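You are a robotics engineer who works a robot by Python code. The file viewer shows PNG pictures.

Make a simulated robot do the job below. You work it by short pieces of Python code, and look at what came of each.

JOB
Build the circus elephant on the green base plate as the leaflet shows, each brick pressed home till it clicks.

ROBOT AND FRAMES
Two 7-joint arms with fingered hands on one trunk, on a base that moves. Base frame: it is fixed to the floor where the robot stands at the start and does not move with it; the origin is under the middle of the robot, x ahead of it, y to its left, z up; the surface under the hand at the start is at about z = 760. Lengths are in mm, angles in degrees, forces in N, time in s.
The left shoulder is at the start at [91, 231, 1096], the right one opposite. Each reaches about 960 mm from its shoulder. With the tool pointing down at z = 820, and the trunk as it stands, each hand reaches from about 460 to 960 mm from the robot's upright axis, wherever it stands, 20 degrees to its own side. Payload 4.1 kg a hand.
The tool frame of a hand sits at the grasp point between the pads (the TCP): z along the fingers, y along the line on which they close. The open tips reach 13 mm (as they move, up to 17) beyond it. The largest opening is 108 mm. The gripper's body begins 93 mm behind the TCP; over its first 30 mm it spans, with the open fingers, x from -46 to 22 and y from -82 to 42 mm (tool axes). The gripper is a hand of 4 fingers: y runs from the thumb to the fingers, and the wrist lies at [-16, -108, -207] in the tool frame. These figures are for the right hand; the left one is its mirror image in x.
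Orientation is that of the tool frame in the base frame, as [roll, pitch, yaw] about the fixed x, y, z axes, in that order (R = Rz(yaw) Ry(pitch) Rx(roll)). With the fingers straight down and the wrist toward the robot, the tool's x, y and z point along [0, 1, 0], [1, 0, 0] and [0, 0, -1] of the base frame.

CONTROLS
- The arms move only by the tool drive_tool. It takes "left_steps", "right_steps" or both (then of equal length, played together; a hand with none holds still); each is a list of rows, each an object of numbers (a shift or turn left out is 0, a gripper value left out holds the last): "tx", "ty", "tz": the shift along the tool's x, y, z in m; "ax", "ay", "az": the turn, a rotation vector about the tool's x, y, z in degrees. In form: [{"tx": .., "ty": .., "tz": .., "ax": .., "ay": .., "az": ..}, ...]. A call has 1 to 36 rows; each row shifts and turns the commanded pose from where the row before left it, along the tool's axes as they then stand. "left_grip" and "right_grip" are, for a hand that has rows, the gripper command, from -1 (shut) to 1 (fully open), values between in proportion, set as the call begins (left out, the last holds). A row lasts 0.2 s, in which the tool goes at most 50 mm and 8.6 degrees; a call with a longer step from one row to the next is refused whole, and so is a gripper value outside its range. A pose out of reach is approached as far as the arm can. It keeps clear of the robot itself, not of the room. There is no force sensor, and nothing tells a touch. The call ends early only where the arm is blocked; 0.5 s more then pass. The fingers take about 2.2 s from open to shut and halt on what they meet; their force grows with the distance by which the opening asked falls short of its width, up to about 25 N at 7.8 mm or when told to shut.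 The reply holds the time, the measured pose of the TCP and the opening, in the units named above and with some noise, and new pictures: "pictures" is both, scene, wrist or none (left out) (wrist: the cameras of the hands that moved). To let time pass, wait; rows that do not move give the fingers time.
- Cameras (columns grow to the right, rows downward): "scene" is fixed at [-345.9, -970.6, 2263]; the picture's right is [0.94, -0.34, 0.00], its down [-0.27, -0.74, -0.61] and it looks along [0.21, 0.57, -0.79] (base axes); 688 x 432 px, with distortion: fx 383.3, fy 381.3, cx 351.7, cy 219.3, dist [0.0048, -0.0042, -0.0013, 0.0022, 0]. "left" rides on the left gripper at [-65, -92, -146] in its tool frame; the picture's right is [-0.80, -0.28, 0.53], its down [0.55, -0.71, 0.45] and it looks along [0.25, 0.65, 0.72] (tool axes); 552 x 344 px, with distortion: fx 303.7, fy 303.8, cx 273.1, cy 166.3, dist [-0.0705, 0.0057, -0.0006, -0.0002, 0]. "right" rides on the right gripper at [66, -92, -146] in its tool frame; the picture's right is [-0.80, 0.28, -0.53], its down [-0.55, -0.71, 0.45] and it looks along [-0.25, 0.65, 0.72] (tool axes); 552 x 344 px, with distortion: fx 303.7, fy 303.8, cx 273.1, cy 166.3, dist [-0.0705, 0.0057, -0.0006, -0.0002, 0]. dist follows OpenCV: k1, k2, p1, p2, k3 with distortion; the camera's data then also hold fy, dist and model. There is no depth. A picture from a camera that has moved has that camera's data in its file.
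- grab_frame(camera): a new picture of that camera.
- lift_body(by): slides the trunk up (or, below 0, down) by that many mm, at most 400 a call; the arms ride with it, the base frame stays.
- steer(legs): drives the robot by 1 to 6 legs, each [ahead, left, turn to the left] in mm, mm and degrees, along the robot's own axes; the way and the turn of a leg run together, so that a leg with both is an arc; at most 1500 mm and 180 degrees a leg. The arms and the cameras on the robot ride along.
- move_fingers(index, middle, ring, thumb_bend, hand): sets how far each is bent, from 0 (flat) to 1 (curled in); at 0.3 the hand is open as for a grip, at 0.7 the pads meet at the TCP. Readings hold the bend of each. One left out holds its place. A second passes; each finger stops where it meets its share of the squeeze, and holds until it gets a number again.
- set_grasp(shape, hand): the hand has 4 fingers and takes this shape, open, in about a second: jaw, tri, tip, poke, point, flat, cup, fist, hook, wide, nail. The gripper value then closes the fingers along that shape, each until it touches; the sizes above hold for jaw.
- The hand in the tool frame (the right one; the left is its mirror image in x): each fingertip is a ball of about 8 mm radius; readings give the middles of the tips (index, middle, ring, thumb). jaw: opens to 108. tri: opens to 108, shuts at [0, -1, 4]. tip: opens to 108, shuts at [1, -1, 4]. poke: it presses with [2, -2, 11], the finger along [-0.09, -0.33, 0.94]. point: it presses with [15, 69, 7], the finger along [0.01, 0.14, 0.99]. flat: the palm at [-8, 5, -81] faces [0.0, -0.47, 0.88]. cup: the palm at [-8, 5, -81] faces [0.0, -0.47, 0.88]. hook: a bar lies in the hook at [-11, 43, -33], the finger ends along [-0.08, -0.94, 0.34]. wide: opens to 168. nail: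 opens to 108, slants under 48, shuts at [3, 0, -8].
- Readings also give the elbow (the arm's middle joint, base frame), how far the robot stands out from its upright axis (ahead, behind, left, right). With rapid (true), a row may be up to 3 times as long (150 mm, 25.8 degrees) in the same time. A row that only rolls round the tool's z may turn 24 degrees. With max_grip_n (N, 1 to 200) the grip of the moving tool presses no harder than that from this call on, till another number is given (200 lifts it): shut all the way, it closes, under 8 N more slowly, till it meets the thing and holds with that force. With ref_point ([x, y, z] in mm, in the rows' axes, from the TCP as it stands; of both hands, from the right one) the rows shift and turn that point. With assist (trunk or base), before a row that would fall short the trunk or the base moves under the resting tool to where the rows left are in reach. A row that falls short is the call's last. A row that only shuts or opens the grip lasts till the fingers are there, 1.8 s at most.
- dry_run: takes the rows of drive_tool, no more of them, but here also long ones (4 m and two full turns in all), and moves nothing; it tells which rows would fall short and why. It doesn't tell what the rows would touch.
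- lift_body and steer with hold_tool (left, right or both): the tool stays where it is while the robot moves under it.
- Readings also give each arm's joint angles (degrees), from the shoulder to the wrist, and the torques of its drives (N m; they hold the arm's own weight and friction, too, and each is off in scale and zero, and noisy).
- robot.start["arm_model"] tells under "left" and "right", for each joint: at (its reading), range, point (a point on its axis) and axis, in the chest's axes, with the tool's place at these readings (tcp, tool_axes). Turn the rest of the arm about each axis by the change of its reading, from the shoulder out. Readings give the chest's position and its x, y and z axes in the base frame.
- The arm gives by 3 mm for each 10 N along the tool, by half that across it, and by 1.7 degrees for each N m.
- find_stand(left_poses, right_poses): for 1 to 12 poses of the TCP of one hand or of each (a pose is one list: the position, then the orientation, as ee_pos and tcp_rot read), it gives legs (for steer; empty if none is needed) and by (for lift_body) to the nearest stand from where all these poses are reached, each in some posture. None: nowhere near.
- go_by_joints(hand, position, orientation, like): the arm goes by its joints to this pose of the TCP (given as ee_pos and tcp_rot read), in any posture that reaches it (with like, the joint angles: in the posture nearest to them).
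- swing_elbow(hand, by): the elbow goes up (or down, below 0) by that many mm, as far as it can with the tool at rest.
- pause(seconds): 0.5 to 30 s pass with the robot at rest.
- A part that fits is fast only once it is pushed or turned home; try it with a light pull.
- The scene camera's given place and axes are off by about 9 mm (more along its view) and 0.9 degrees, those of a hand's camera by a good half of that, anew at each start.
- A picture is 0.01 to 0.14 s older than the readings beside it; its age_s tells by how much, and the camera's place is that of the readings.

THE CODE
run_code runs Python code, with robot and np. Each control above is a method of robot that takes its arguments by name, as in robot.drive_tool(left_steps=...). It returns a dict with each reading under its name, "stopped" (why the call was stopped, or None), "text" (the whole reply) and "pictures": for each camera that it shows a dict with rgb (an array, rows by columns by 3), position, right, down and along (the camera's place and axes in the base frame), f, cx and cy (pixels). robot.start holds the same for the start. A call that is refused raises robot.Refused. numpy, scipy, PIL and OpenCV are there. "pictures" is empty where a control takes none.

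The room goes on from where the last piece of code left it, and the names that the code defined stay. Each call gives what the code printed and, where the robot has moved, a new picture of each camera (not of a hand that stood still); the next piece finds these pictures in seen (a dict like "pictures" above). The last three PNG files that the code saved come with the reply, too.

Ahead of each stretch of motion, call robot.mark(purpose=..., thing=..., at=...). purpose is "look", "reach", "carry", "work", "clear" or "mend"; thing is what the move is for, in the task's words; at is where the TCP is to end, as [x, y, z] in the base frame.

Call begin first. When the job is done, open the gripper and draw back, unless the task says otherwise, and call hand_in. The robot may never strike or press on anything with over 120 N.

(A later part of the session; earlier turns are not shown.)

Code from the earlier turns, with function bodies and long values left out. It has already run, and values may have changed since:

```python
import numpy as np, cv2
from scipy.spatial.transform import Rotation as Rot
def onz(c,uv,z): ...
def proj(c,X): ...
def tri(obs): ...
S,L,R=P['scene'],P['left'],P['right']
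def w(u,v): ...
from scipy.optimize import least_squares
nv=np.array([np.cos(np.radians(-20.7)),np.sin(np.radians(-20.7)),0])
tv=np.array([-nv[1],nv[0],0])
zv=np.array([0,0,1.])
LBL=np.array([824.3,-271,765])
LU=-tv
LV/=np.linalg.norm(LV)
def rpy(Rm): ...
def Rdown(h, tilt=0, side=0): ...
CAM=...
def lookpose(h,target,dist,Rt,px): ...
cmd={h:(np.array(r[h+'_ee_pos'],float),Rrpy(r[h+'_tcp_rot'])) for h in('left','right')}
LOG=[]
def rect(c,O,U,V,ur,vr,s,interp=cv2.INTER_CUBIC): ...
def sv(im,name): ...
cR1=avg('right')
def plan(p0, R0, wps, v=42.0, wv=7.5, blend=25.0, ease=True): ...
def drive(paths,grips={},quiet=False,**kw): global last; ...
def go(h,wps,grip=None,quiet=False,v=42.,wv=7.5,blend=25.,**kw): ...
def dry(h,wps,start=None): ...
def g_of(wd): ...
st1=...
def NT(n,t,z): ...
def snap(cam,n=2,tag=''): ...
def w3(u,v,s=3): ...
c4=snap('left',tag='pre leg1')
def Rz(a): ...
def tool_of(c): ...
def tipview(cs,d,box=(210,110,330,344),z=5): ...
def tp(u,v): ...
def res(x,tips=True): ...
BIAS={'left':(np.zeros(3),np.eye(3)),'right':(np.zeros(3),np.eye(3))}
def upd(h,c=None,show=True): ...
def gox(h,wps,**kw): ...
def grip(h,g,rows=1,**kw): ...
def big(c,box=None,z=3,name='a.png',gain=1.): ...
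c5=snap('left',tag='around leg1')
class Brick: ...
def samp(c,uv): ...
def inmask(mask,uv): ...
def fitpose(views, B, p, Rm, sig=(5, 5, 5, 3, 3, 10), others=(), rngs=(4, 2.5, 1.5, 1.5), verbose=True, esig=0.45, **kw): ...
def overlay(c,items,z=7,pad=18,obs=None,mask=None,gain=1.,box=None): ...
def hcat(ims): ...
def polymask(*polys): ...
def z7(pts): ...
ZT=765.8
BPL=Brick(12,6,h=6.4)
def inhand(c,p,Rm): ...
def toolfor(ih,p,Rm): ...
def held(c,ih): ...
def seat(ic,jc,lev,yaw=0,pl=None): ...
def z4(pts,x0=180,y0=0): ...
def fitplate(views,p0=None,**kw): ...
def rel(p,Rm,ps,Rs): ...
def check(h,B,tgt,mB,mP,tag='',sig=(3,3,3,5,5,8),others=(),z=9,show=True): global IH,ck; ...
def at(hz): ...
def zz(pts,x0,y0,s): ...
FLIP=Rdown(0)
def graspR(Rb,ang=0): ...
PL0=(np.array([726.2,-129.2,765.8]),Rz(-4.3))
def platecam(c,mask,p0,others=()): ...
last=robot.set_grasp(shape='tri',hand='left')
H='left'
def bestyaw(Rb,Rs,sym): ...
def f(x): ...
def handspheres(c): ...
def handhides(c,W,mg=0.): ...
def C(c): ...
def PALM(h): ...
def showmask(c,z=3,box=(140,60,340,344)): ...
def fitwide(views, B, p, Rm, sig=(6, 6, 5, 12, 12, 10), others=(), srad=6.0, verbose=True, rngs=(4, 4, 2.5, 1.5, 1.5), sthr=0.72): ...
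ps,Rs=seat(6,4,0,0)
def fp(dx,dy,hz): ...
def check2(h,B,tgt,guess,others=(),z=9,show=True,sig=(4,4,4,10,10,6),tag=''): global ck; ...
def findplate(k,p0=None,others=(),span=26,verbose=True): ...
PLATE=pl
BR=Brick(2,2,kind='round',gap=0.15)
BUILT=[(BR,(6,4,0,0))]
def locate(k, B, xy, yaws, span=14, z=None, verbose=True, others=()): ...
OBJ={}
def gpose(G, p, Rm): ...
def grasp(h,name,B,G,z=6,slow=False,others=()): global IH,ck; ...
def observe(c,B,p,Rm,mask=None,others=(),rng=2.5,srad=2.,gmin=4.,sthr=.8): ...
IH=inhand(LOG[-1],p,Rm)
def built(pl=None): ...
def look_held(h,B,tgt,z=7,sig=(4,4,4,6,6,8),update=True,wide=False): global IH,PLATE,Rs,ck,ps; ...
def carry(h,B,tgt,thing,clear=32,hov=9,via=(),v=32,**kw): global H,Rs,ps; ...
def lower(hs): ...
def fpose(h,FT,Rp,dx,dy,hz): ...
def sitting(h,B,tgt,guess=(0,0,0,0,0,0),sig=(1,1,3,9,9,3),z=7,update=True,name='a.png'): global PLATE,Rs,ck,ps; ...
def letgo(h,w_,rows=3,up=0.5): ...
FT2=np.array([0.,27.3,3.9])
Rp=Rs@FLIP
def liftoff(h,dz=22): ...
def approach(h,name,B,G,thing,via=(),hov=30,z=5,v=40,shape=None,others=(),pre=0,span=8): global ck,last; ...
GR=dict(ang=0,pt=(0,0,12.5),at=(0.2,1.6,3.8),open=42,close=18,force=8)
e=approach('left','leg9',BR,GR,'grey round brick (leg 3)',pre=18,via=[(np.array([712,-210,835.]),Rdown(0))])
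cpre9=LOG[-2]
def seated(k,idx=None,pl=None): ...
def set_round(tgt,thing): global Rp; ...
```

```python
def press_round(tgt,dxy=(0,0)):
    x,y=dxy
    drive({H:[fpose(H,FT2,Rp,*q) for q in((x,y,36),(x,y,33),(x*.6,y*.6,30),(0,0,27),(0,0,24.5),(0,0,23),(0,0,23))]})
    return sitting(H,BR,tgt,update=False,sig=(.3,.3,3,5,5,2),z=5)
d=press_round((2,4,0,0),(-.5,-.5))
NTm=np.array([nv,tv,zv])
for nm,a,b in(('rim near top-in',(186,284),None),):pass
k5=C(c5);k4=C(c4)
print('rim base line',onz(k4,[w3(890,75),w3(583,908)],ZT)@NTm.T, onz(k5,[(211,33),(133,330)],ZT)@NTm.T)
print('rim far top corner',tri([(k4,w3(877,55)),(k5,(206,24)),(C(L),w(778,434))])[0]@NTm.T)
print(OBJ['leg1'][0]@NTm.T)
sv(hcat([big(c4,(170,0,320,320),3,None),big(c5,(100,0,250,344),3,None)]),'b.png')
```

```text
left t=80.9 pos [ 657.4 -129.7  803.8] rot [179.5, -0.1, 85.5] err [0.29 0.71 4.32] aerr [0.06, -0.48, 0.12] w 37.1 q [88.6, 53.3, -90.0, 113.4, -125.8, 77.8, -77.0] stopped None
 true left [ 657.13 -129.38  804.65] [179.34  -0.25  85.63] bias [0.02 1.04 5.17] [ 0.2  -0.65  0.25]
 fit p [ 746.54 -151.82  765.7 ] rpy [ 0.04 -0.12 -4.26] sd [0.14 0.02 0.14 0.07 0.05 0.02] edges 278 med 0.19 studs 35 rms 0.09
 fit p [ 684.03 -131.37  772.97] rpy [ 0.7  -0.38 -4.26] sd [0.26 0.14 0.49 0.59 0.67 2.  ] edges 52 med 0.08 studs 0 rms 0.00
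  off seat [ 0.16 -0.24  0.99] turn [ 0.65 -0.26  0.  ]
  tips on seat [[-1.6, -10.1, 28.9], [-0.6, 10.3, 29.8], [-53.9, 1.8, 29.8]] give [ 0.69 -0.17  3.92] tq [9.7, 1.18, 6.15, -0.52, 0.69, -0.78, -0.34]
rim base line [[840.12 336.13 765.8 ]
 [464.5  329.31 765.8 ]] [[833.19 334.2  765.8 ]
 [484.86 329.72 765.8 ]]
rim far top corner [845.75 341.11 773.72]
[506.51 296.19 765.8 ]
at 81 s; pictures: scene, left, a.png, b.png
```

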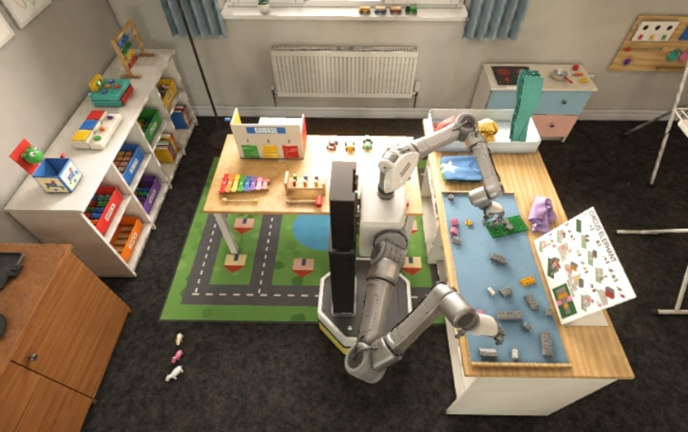

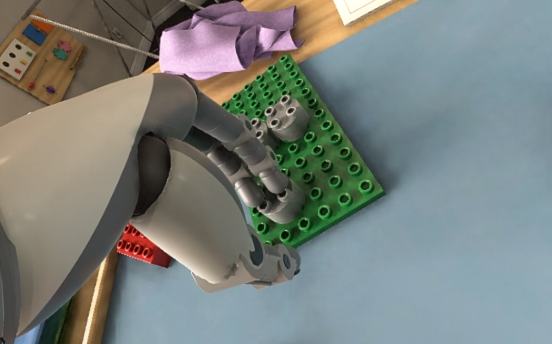

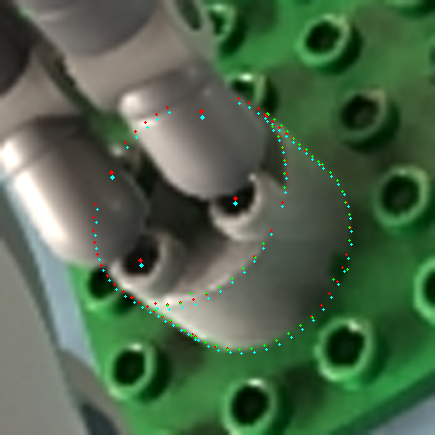

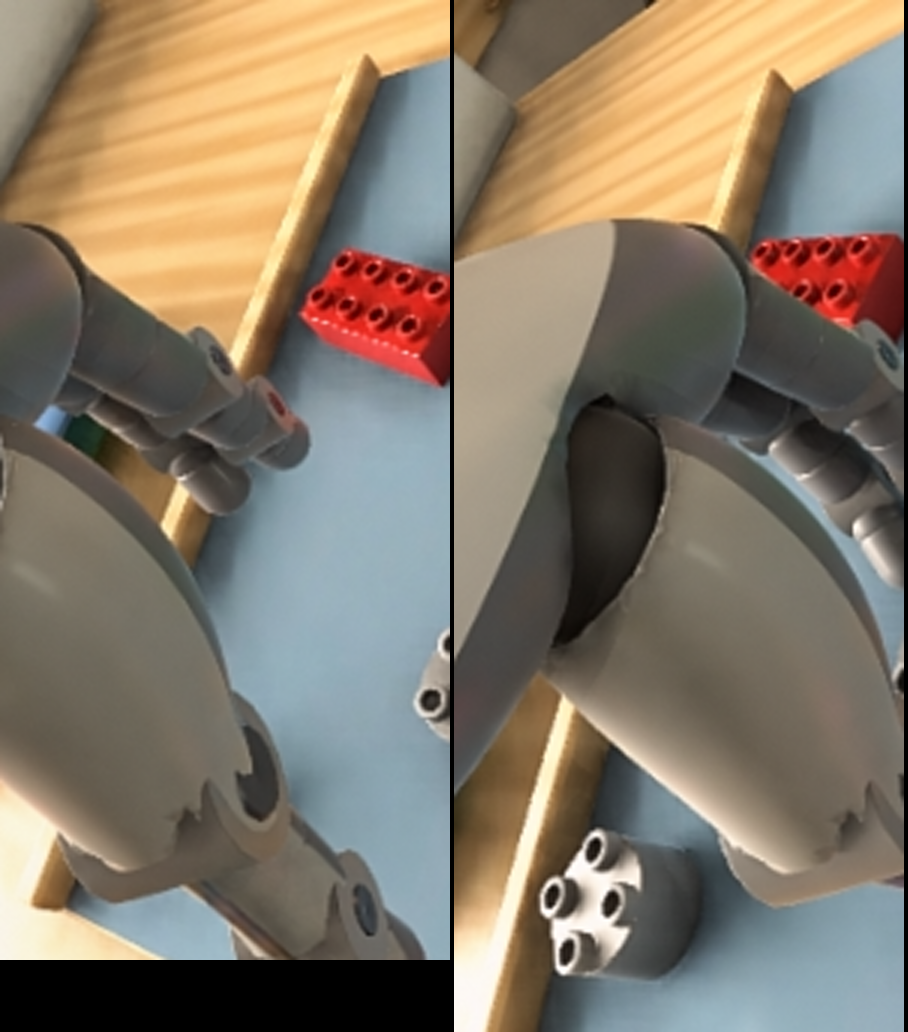

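```python
drive({H:[fpose(H,FT2,Rp,*q) for q in((0,0,21.5),(0,0,20),(0,0,20))]})
d=sitting(H,BR,(2,4,0,0),update=False,sig=(.3,.3,3,5,5,2),z=6)
GR1=dict(GR,ang=-90,open=38)
pg,Rg=gpose(GR1,*OBJ['leg1']);dry('left',[(cmd[H][0]+zv*40,cmd[H][1]),(pg+zv*30,Rg),(pg,Rg)]);
```

```text
left t=82.0 pos [ 657.2 -129.7  803.6] rot [179.0, -0.1, 85.4] err [0.09 0.71 7.12] aerr [0.02, -0.98, 0.02] w 36.0 q [88.6, 53.2, -90.0, 113.5, -126.3, 78.1, -76.7] stopped None
 true left [ 657.86 -129.59  805.02] [178.85  -0.4   85.64] bias [0.75 0.82 8.55] [ 0.31 -1.15  0.25]
 fit p [ 747.61 -151.72  766.54] rpy [ 0.19 -0.2  -4.33] sd [0.14 0.02 0.14 0.08 0.05 0.02] edges 277 med 0.19 studs 35 rms 0.09
 fit p [ 685.21 -131.21  772.96] rpy [-0.68 -1.39 -4.32] sd [0.26 0.15 0.51 0.64 0.72 2.  ] edges 48 med 0.08 studs 0 rms 0.00
  off seat [ 0.25 -0.23  0.19] turn [-0.88 -1.19  0.01]
  tips on seat [[-1.9, -10.4, 28.7], [-1.8, 8.0, 28.8], [-54.2, 1.5, 29.2]] give [ 1.43 -0.39  7.3 ] tq [8.54, 0.62, 4.45, -1.3, 1.02, -1.08, -0.3]
4 left hand would fall short: row 4 (row 4: joint 7 at its end (1 is at the shoulder); short by 27.0 mm and 6.0 degrees; another posture of the arm reaches the last pose; with assist the robot looks for a place from which the rows are in reach)
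at 82 s; pictures: scene, a.png
```

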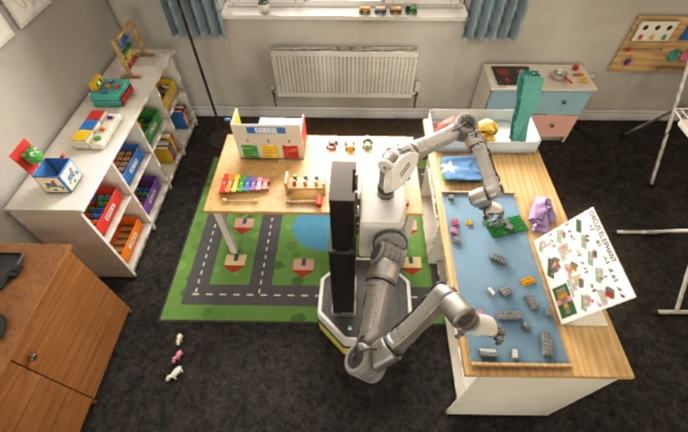

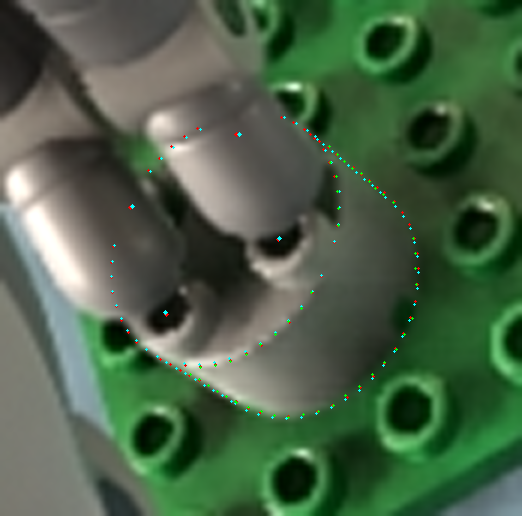

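```python
BUILT.append((BR,(2,4,0,0)))
GR1=dict(GR,ang=-16,open=39)
pg,Rg=gpose(GR1,*OBJ['leg1']);t=dry('left',[(cmd[H][0]+zv*40,cmd[H][1]),(pg+zv*30,Rg),(pg,Rg)])
if 'every row' in t:
    e=approach('left','leg1',BR,GR1,'grey round brick (leg 4)',pre=22,via=[(np.array([640,-70,832.]),Rdown(0))])
    if e<4 and len(fitpose.obs[0][1][0])>=3: grasp('left','leg1',BR,GR1)
```

```text
4 every row is in reach
left t=84.5 pos [575.6  96.7 809.5] rot [179.9, 0.3, 97.9] err [-2.03  0.3  -1.35] aerr [-0.24, -0.13, 0.1] w 37.9 q [83.7, 86.9, -94.8, 142.9, -131.9, 78.9, -68.0] stopped None
 true left [577.14  94.53 810.64] [179.77   0.21  97.88] bias [-0.49 -1.87 -0.21] [-0.14 -0.24  0.08]
 coarse 0.51 578.5103761098627 96.52903073550428 24.000000000000004
 fit p [578.29  96.73 765.71] rpy [-0.01  0.   23.94] sd [0.23 0.2  0.43 0.18 0.18 0.27] edges 44 med 0.17 studs 3 rms 0.05
  moved from guess [-0.22 -1.29 -0.09] -0.1
left t=85.5 pos [576.9  99.  782. ] rot [-179.8, 0.0, 97.7] err [-0.33  0.81 -0.22] aerr [-0.15, -0.04, -0.16] w 37.9 q [80.1, 85.0, -95.9, 141.7, -136.0, 78.3, -66.4] stopped None
 grip left 86.6 w 20.1 [[-9.6, 17.9, 4.9], [9.3, 14.8, 3.6], [27.3, -6.6, -60.9], [1.2, -19.6, 3.1]] None
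 true left [576.29 100.1  784.16] [-179.89   -0.2    97.85] bias [-0.93  1.91  1.93] [ 0.06 -0.11 -0.01]
 fit p [577.87  97.86 766.09] rpy [-0.14  0.52 24.21] sd [0.35 0.25 0.47 0.33 0.46 0.26] edges 32 med 0.10 studs 3 rms 0.02
  in hand [-2.49  1.29 18.05] [179.64  -0.48  73.64] brick moved [-0.42  1.13  0.38] [-0.33  0.42  0.28]
at 87 s; pictures: scene, left, a.png, b.png
```

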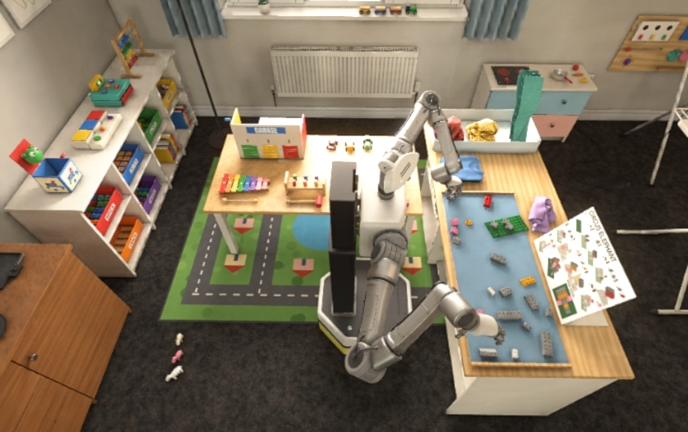

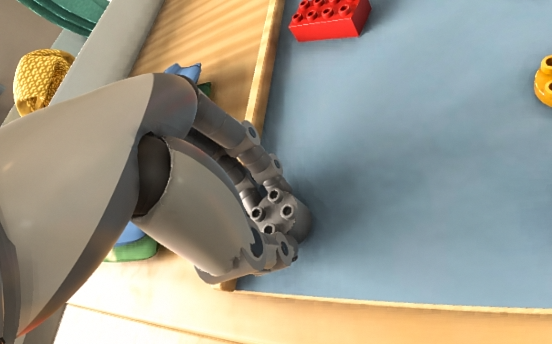

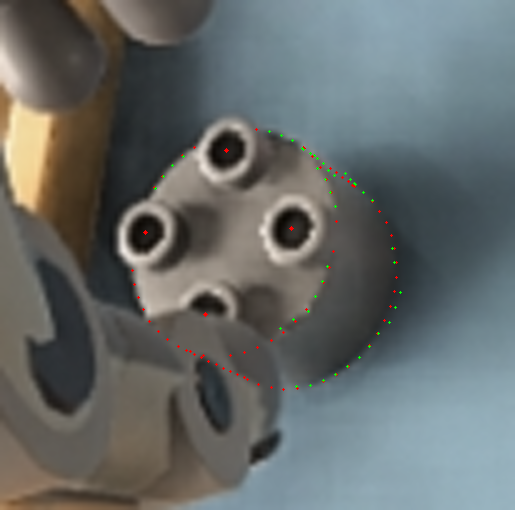

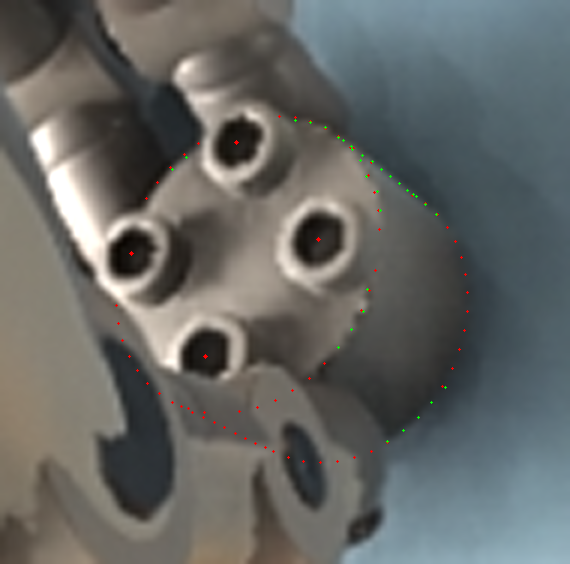

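```python
BIAS['left']=(np.array([0.,1.5,0.7]),BIAS['left'][1])
carry('left',BR,(2,2,0,0),'grey round brick (leg 4)',clear=45,hov=9)
```

```text
left t=89.7 pos [ 679.8 -159.2  799.4] rot [-180.0, -0.4, 69.2] err [-1.    2.83 -0.8 ] aerr [0.12, 0.29, -0.2] w 18.3 q [88.7, 53.8, -90.6, 107.8, -124.7, 64.2, -94.9] stopped None
 true left [ 680.38 -158.86  799.92] [179.83  -0.47  69.33] bias [-0.42  3.17 -0.28] [ 0.12  0.1  -0.08]
 fit p [ 677.23 -161.3   784.26] rpy [ 5.91  3.56 -3.41] sd [0.93 0.18 1.32 1.77 2.3  7.96] edges 29 med 0.15 studs 0 rms 0.00
 fit p [ 749.33 -152.32  766.96] rpy [-0.06 -0.12 -4.43] sd [0.11 0.09 0.19 0.12 0.15 0.06] edges 300 med 0.16 studs 10 rms 0.13
 fit p [ 749.32 -152.32  766.95] rpy [-0.06 -0.11 -4.43] sd [0.11 0.09 0.19 0.12 0.15 0.06] edges 300 med 0.15 studs 10 rms 0.13
  in hand [-3.52 -2.13 15.63] [-174.49   -3.87   72.76] w 18.3 [[-10.1, 16.8, 4.9], [9.6, 13.8, 4.0], [27.0, -6.1, -63.2], [0.8, -20.0, 2.6]]
  off seat [-7.15  1.46 11.03] turn [5.93 3.72 0.84]
at 90 s; pictures: scene, left, a.png
```

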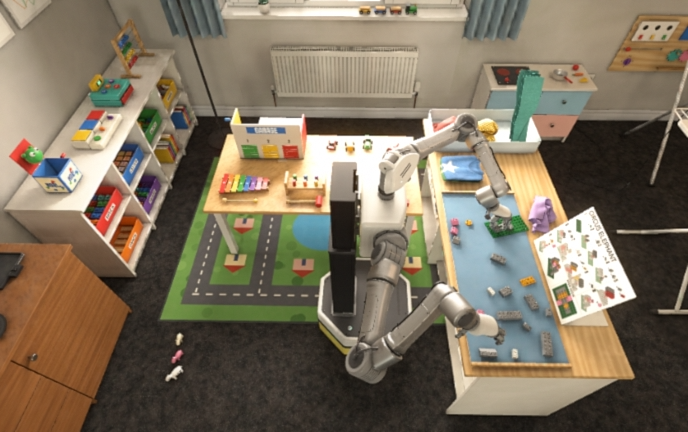

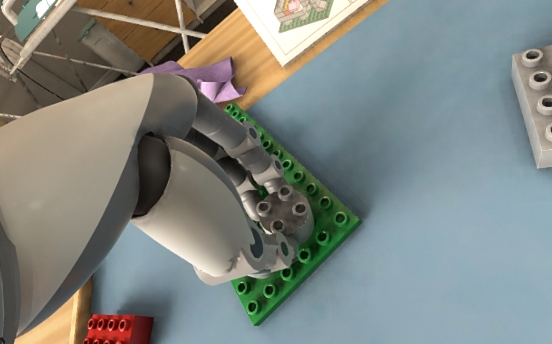

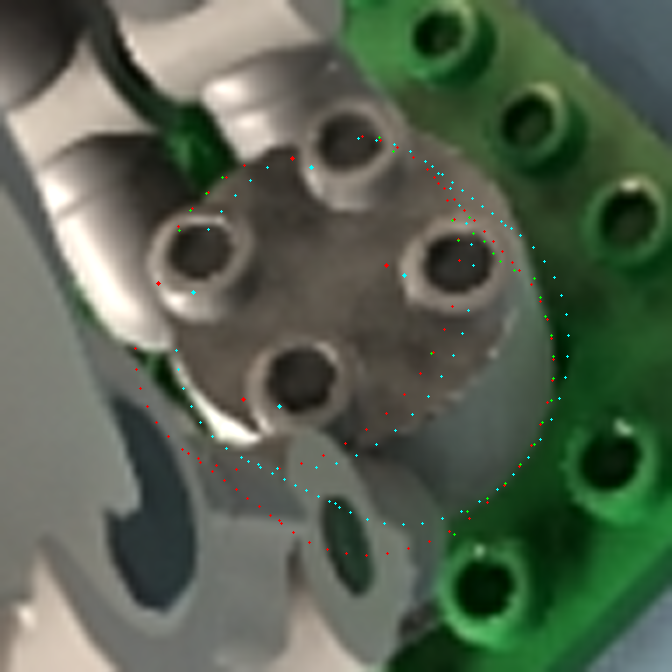

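```python
def fit_from_studs(k,B,uv,p,Rm,sig=(8,8,8,25,25,20),others=()):
    uv=np.array(uv,float);u0=proj(k,B.studs@Rm.T+p);u0=u0-u0.mean(0)+uv.mean(0) if len(uv)==len(u0) else u0
    idx=[int(np.linalg.norm(u0-u,axis=1).argmin()) for u in uv];ctr=np.array([0,0,B.h*.65])
    def pose(x):
        Rn=Rot.from_rotvec(np.radians(x[3:])).as_matrix()@Rm;return p+Rm@ctr+x[:3]-Rn@ctr,Rn
    def f(x):
        pn,Rn=pose(x);return np.r_[(proj(k,B.studs[idx]@Rn.T+pn)-uv).ravel()/.5,x/np.array(sig)*2]
    pn,Rn=pose(least_squares(f,np.zeros(6)).x)
    return fitpose([(k,None)],B,pn,Rn,sig=sig,others=others,rngs=(6,4,4,2.5,1.5,1.5))
ph,Rh=fit_from_studs(ck,BR,[(284.5,191),(300,208.5),(278,225),(263.5,207)],*held(LOG[-1],IH),sig=(4,4,4,25,25,20))
ob=fitpose.obs[0];IH=inhand(LOG[-1],ph,Rh);print(IH[0],rpy(IH[1]));rel(ph,Rh,*seat(2,2,0))
q=(np.array(last['left_fingertips'])-IH[0])@IH[1];print(q,np.hypot(q[:,0],q[:,1]))
sv(overlay(ck,[(BR,ph,Rh),(BPL,*PLATE),(BR,*seat(2,4,0))],z=5,obs=ob,gain=1.2,box=(210,130,370,330)),'a.png')
```

```text
fit p [ 679.07 -161.44  783.94] rpy [17.05 -6.13 -5.03] sd [0.39 0.07 0.47 0.38 0.36 0.27] edges 32 med 0.20 studs 4 rms 0.08
[-3.01 -0.36 15.96] [-163.35    5.84   74.32]
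  off seat [-5.3   1.45 10.71] turn [17.06 -6.06  0.3 ]
[[ 15.65  -8.27  12.4 ]
 [ 18.17  10.88   7.35]
 [ 10.6   51.66  66.44]
 [-16.43  12.94  11.9 ]] [17.7  21.18 52.74 20.91]
at 90 s; pictures: a.png
```

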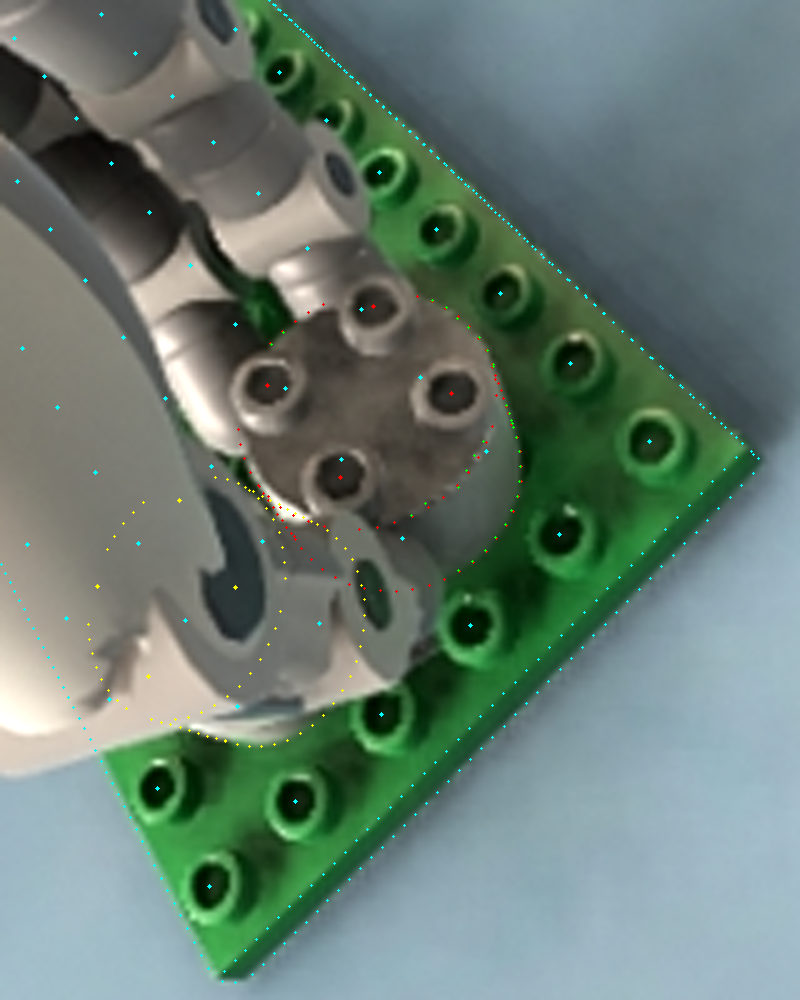

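```python
def at(hz,dx=0,dy=0):
    p,Rm=toolfor(IH,ps+zv*hz+Rs@np.array([dx,dy,0.]),Rs);return p-BIAS[H][0],BIAS[H][1].T@Rm
ps,Rs=seat(2,2,0,0);tg=at(9,0,-1.5);print(tg[0],rpy(tg[1]))
t=dry(H,[tg])
if 'every row' in t:
    drive({H:plan(*cmd[H],[tg],v=4,wv=5)})
    look_held(H,BR,(2,2,0,0),sig=(4,4,4,10,10,8))
```

```text
[ 687.87 -161.    796.81] [-179.29   17.69   69.17]
1 every row is in reach
left t=91.3 pos [ 687.5 -159.1  795.1] rot [-179.0, 17.5, 69.4] err [-0.37  1.9  -1.71] aerr [0.27, 0.2, 0.14] w 16.4 q [81.3, 61.5, -87.5, 106.6, -122.6, 44.9, -94.8] stopped None
 true left [ 687.82 -158.49  797.36] [-179.18   17.46   69.37] bias [-0.05  2.51  0.56] [0.25 0.02 0.17]
 fit p [ 684.15 -165.33  782.54] rpy [-0.96  1.7  -3.36] sd [0.28 0.14 0.45 0.36 0.33 0.21] edges 32 med 0.13 studs 4 rms 0.05
 fit p [ 748.32 -152.6   766.85] rpy [-0.41 -0.16 -4.65] sd [0.08 0.13 0.42 0.19 0.26 0.08] edges 189 med 0.12 studs 7 rms 0.08
 fit p [ 748.3  -152.6   766.72] rpy [-0.41 -0.07 -4.65] sd [0.08 0.13 0.42 0.19 0.26 0.08] edges 189 med 0.13 studs 7 rms 0.09
  in hand [-2.89 -0.78 16.46] [-164.52    4.27   72.98] w 16.4 [[-10.1, 16.8, 4.9], [9.9, 15.1, 3.8], [26.6, -6.0, -60.5], [1.2, -19.6, 4.7]]
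  off seat [ 1.11 -2.    9.37] turn [-0.57  1.75  1.31]
at 91 s; pictures: scene, left, a.png
```

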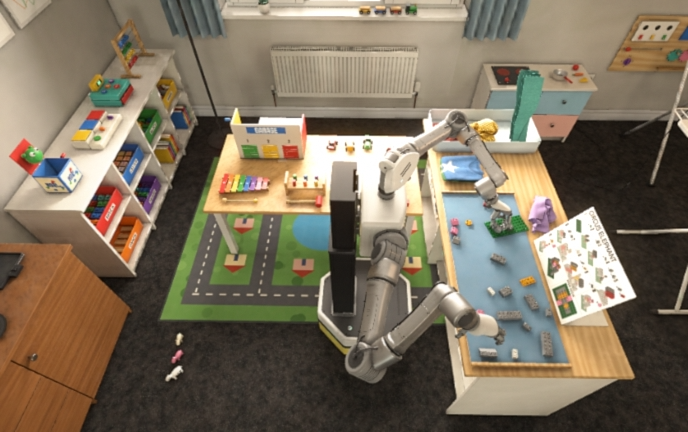

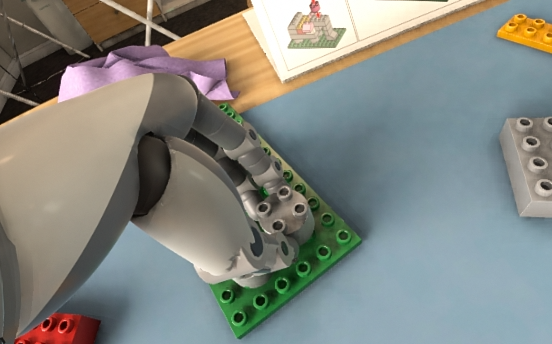

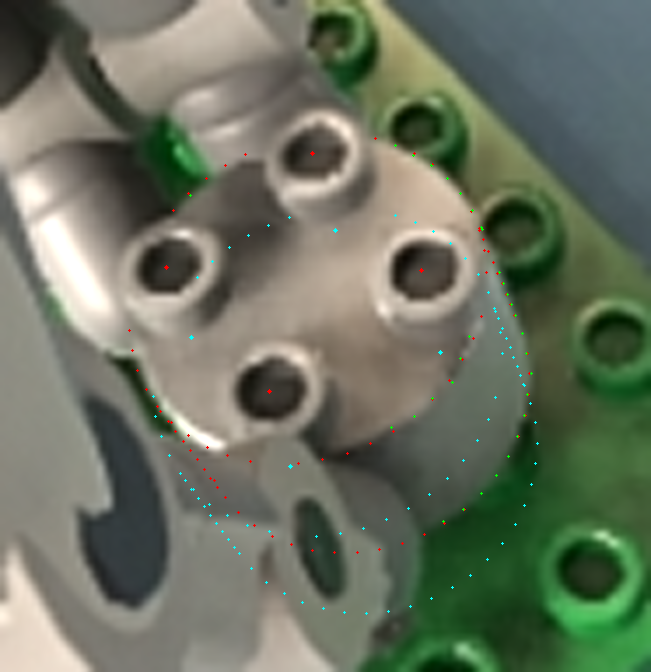

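```python
def lower(hs,dx=0,dy=0): return drive({H:[at(x,dx,dy) for x in hs]})
def set_round(tgt,thing,dy=0):
    global Rp
    lower([7.5,6.3,5,3.9,3.0],0,dy)
    d,a=look_held(H,BR,tgt,update=False,z=5)
    if np.linalg.norm(d[:2])>1.6 or d[2]>4.4: print('NOT ON STUDS');return False
    letgo(H,38)
    Rp=Rs@FLIP;p0,R0=cmd[H];hv=fpose(H,FT2,Rp,0,0,40)
    robot.mark(purpose='work',thing='press '+thing+' home',at=fpose(H,FT2,Rp,0,0,28.5)[0].tolist())
    go(H,[(np.r_[p0[:2],hv[0][2]+2],R0),hv],v=16,blend=6)
    return sitting(H,BR,tgt,(0,0,3,a[0],a[1],0),z=5,name='b.png')
d=set_round((2,2,0,0),'grey round brick (leg 4)',-0.5)
```

```text
left t=92.8 pos [ 685.8 -156.2  792.6] rot [179.1, 16.4, 67.5] err [-0.77  3.47  2.02] aerr [0.2, -0.1, 0.09] w 19.0 q [80.8, 61.6, -87.5, 107.8, -125.6, 45.0, -94.2] stopped None
 true left [ 686.73 -157.26  792.84] [179.1   16.52  67.58] bias [0.17 2.41 2.25] [ 0.09 -0.06  0.18]
 fit p [ 683.67 -164.31  775.75] rpy [ 9.5  -6.64 -4.52] sd [0.33 0.18 0.52 0.45 0.32 0.24] edges 35 med 0.14 studs 4 rms 0.05
 fit p [ 748.83 -153.86  766.4 ] rpy [-0.74 -0.27 -4.83] sd [0.08 0.09 0.22 0.16 0.15 0.06] edges 192 med 0.18 studs 9 rms 0.10
 fit p [ 748.82 -153.8   766.49] rpy [-0.61 -0.3  -4.8 ] sd [0.08 0.09 0.22 0.16 0.16 0.06] edges 189 med 0.17 studs 9 rms 0.11
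  in hand [-2.51 -0.43 18.56] [-154.23   10.53   74.68] w 19.0 [[-9.2, 17.7, 5.2], [9.7, 16.2, 3.7], [27.0, -8.1, -60.6], [1.0, -20.1, 3.7]]
  off seat [ 0.01 -0.02  3.02] turn [10.12 -6.31  0.77]
left t=96.2 pos [ 655.1 -162.6  817.3] rot [179.8, 0.4, 85.1] err [-0.93  0.69  0.83] aerr [0.25, -0.11, -0.08] w 35.9 q [90.2, 50.0, -88.5, 110.5, -123.6, 78.7, -77.5] stopped None
 true left [ 656.88 -160.91  818.31] [179.51   0.42  85.12] bias [0.84 2.39 1.84] [ 0.21 -0.4  -0.06]
 fit p [ 750.13 -151.87  767.4 ] rpy [-0.21 -0.4  -4.13] sd [0.31 0.06 0.34 0.18 0.1  0.03] edges 230 med 0.24 studs 19 rms 0.11
 fit p [ 685.05 -163.55  777.73] rpy [11.65 -7.69 -5.21] sd [0.38 0.17 0.62 0.32 0.47 0.37] edges 61 med 0.12 studs 2 rms 0.06
  off seat [ 0.01 -0.37  4.31] turn [11.77 -7.37 -0.35]
  tips on seat [[-2.4, -9.4, 40.4], [-0.2, 7.8, 41.8], [-55.0, 2.3, 42.5]] give [ 0.9  -0.12  1.29] tq [14.23, 3.01, 9.2, -1.43, 0.03, -0.13, -0.23]
at 96 s; pictures: scene, left, a.png, b.png
```

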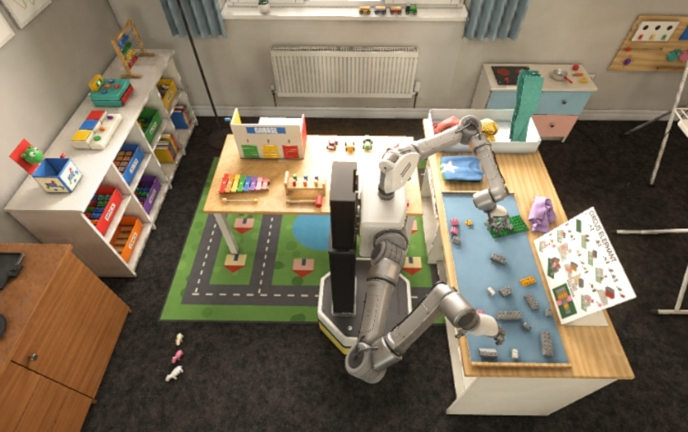

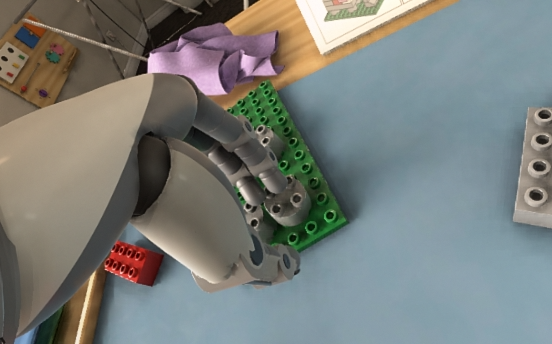

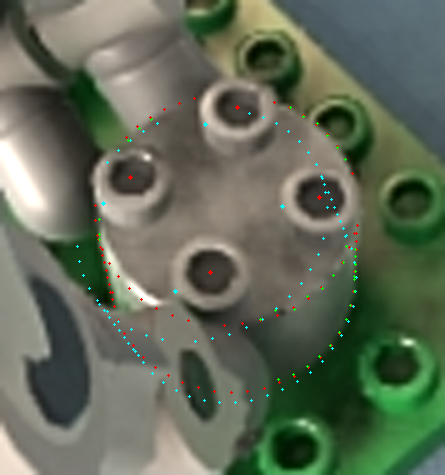

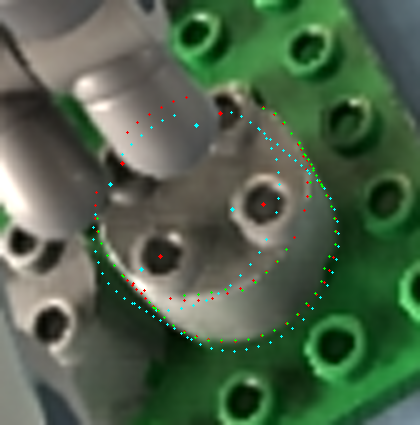

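```python
def press_round(tgt,dxy=(0,0),lo=21):
    x,y=dxy
    drive({H:[fpose(H,FT2,Rp,*q) for q in((x*.7,y*.7,38),(x,y,36),(x*.8,y*.8,34),(x*.4,y*.4,32),(0,0,30),(0,0,27),(0,0,24),(0,0,lo),(0,0,lo))]})
    return sitting(H,BR,tgt,update=False,sig=(.3,.3,3,5,5,2),z=6)
d=press_round((2,2,0,0),(-.5,-2.5))
```

```text
left t=98.5 pos [ 656.6 -160.9  803.9] rot [179.2, 0.4, 85.7] err [-0.3   2.35  7.46] aerr [0.16, -1.13, 0.29] w 36.4 q [89.1, 48.9, -89.2, 109.7, -125.5, 78.7, -76.3] stopped None
 true left [ 657.8  -161.89  805.05] [179.1    0.38  85.75] bias [0.9  1.36 8.61] [ 0.17 -1.24  0.34]
 fit p [ 749.24 -153.14  766.57] rpy [-0.1  -0.18 -4.18] sd [0.29 0.05 0.31 0.16 0.09 0.03] edges 229 med 0.27 studs 20 rms 0.10
 fit p [ 684.31 -164.59  773.17] rpy [-0.8  -1.22 -4.17] sd [0.26 0.13 0.49 0.57 0.65 2.  ] edges 56 med 0.13 studs 0 rms 0.00
  off seat [ 0.1  -0.17  0.36] turn [-0.71 -1.04  0.01]
  tips on seat [[-2.3, -7.9, 28.6], [-2.7, 9.3, 29.6], [-53.4, 2.5, 29.4]] give [ 0.06 -1.03  6.77] tq [8.21, -0.21, 4.27, -1.12, 0.83, -1.2, -0.4]
at 98 s; pictures: scene, left, a.png
```

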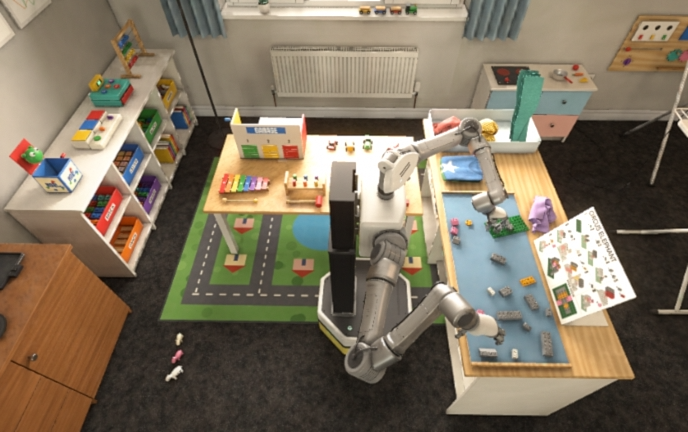

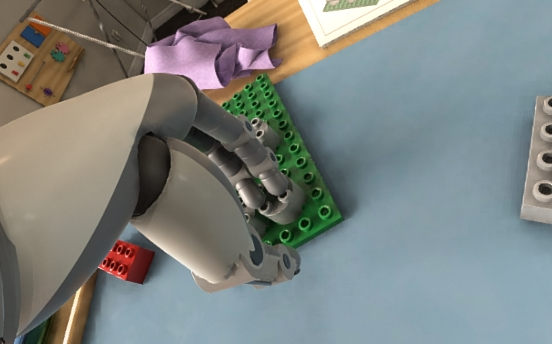

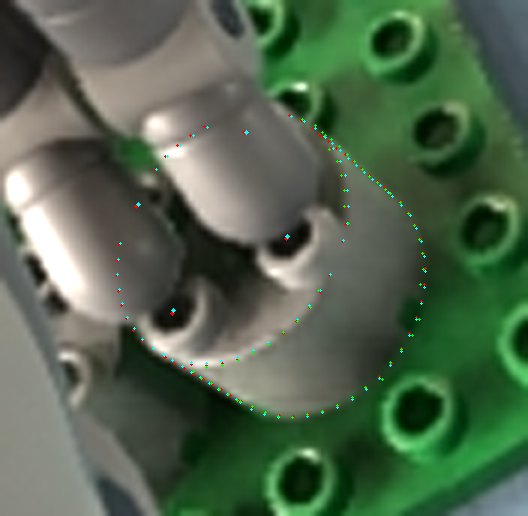

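```python
BUILT.append((BR,(2,2,0,0)))
B26=Brick(6,2);B23=Brick(3,2);B12=Brick(2,1);BS2=Brick(2,2,kind='slope');BS4=Brick(2,4,kind='slope');BP24=Brick(4,2,h=6.4);BRP=Brick(2,2,h=6.4,kind='round',gap=.15)
CAM['right']['p']=np.array([66.3,-92.0,-145.3])
R['name']='right';R['rd']=robot.start;cR1['rd']=dict(st1,right_fingertips=robot.start['right_fingertips'])
OBJ['B26']=(NT(772,-462,ZT),Rz(63));OBJ['A26']=(NT(655,-348,ZT),Rz(-19))
GW=dict(ang=-90,pt=(0,0,12.5),at=(0,0,3.8),open=50,close=18,force=10)
pg,Rg=gpose(GW,*OBJ['B26'])
ps,Rs=seat(4,4,1);pp,Rpp=gpose(dict(GW,ang=90),ps,Rs)
pA,RA=gpose(dict(GW,ang=0),*OBJ['A26']);pA2,RA2=gpose(dict(GW,ang=0),*seat(4,2,1))
dry('right',[(pg+zv*60,Rg),(pg,Rg),(pg+zv*70,Rg),(pp+zv*30,Rpp),(pp,Rpp)]);
dry('right',[(pA+zv*60,RA),(pA,RA),(pA+zv*70,RA),(pA2+zv*30,RA2),(pA2,RA2)]);
def body(h,p,Rt):
    sx=1 if h=='right' else -1
    pts=[(0,55,0,22),(0,-55,0,18),(-12,50,-55,35),(0,-50,-60,30),(-12,-15,-100,60),(-14,-60,-150,55),(-16,-108,-207,60),(66,-92,-146,30)]
    return np.array([[*(p+Rt@np.array([a*sx,b,c])),r] for a,b,c,r in pts])
def gap(a,b): return min(np.linalg.norm(x[:3]-y[:3])-x[3]-y[3] for x in a for y in b)
T=seat(4,3,1)[0]
for hd,tl,px,dist in((-45,10,(450,150),350),(-55,15,(460,160),350),(-60,20,(460,160),340),(-40,0,(450,120),360)):
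    Rt=Rdown(hd,tl);p=lookpose('left',T,dist,Rt,px)
    print(hd,tl,p@NTm.T,[round(gap(body('left',p,Rt),body('right',*x))) for x in((pp,Rpp),(pA2,RA2),(pA2+zv*40,RA2))]);dry('left',[(cmd['left'][0]+zv*40,cmd['left'][1]),(p,Rt)])
```

```text
14 every row is in reach
11 right hand would fall short: row 10, 11 (row 10: the arm would meet the other arm; short by 67.0 mm and 2.0 degrees; the last pose is in reach with the trunk moved by -200.0 mm; with assist the robot looks for a place from which the rows are in reach)
-45 10 [701.66 281.53 937.96] [63, 101, 93]
3 every row is in reach
-55 15 [730.58 285.44 938.12] [67, 105, 100]
4 left hand would fall short: row 4 (row 4: joint 7 at its end (1 is at the shoulder); short by 29.0 mm and 6.0 degrees; another posture of the arm reaches the last pose; with assist the robot looks for a place from which the rows are in reach)
-60 20 [739.83 285.96 922.67] [64, 102, 99]
4 every row is in reach
-40 0 [694.87 296.17 943.73] [72, 118, 104]
4 every row is in reach
at 98 s; pictures: scene
```

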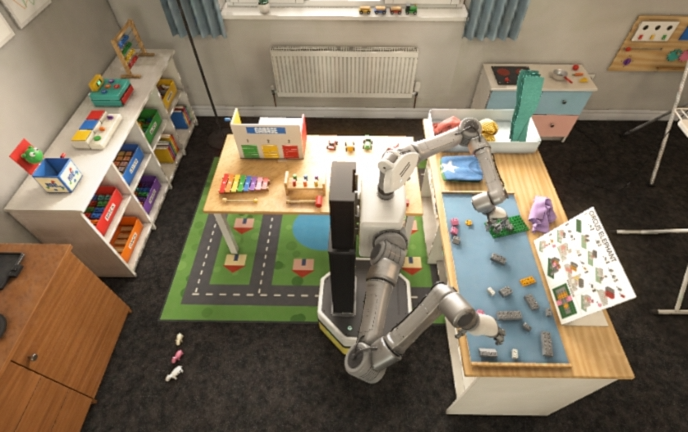

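```python
Rt=Rdown(-45,10);WAITL=(lookpose('left',T,350,Rt,(450,150)),Rt)
p0,R0=cmd['left']
pl_=[(p0+zv*8,R0),(p0+zv*24,R0)];pl_+=plan(*pl_[-1],[(p0+zv*50+tv*15,R0),WAITL],v=30,blend=25)
pg,Rg=gpose(GW,*OBJ['B26'])
pr_=plan(*cmd['right'],[(pg+zv*110-nv*50,Rg),(pg+zv*55,Rg)],v=42,blend=40)
robot.mark(purpose='reach',thing='grey 2x6 brick (body, first)',at=pg.tolist())
drive({'left':pl_,'right':pr_})
last=robot.set_grasp(shape='tri',hand='right');print(last['right_fingertips'],last['right_width'])
cr1=snap('right',4,tag='pre B26');upd('right',cr1)
cw=snap('left',tag='wait');upd('left',cw);kw=C(cw);PLATE=findplate(kw);seated(kw);print('plate moved',PLATE[0]-PL0[0])
sv(hcat([tipview([cr1],np.zeros(6),(222,110,342,344),4),big(cr1,(20,90,300,344),3.6,None)]),'a.png')
```

```text
left t=102.5 pos [756.3  15.5 940.8] rot [170.2, 0.0, 45.0] err [0.42 0.16 2.84] aerr [0.14, 0.14, -0.0] w 37.3 q [84.9, 90.3, -87.1, 105.0, -85.2, 32.7, -168.8] stopped None
right t=102.5 pos [ 558.9 -704.8  835.5] rot [-179.8, 0.2, 63.3] err [ 0.04  0.26 -1.6 ] aerr [-0.09, 0.27, 0.3] w 107.8 q [38.0, 65.5, -31.5, 103.8, 49.5, -73.1, 44.4] stopped None
[[10.4, 61.2, 4.5], [-9.8, 62.1, 4.1], [-26.9, -8.3, -56.7], [-7.3, -60.4, 2.1]] 105.3
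 true right [ 558.16 -705.43  835.25] [-179.85    0.41   63.4 ] bias [-0.7  -0.38 -1.85] [-0.3   0.32  0.4 ]
 true left [755.78  16.15 941.02] [170.14  -0.3   45.26] bias [-0.1   0.81  3.06] [ 0.31 -0.12  0.26]
 fit p [ 751.84 -152.55  766.15] rpy [ 0.23 -0.32 -3.87] sd [0.06 0.09 0.13 0.07 0.05 0.03] edges 329 med 0.20 studs 48 rms 0.12
   brick (6, 4, 0, 0) dz -0.02 +- 0.23 tilt [-0.66  0.28] studs 4 edges 63
   brick (6, 2, 0, 0) dz -0.11 +- 0.21 tilt [0.33 0.3 ] studs 4 edges 50
   brick (2, 4, 0, 0) dz 0.18 +- 0.26 tilt [-1.44 -0.03] studs 4 edges 67
   brick (2, 2, 0, 0) dz 0.04 +- 0.22 tilt [ 0.26 -0.15] studs 4 edges 49
plate moved [ 25.64 -23.35   0.35]
at 103 s; pictures: scene, right, left, a.png
```

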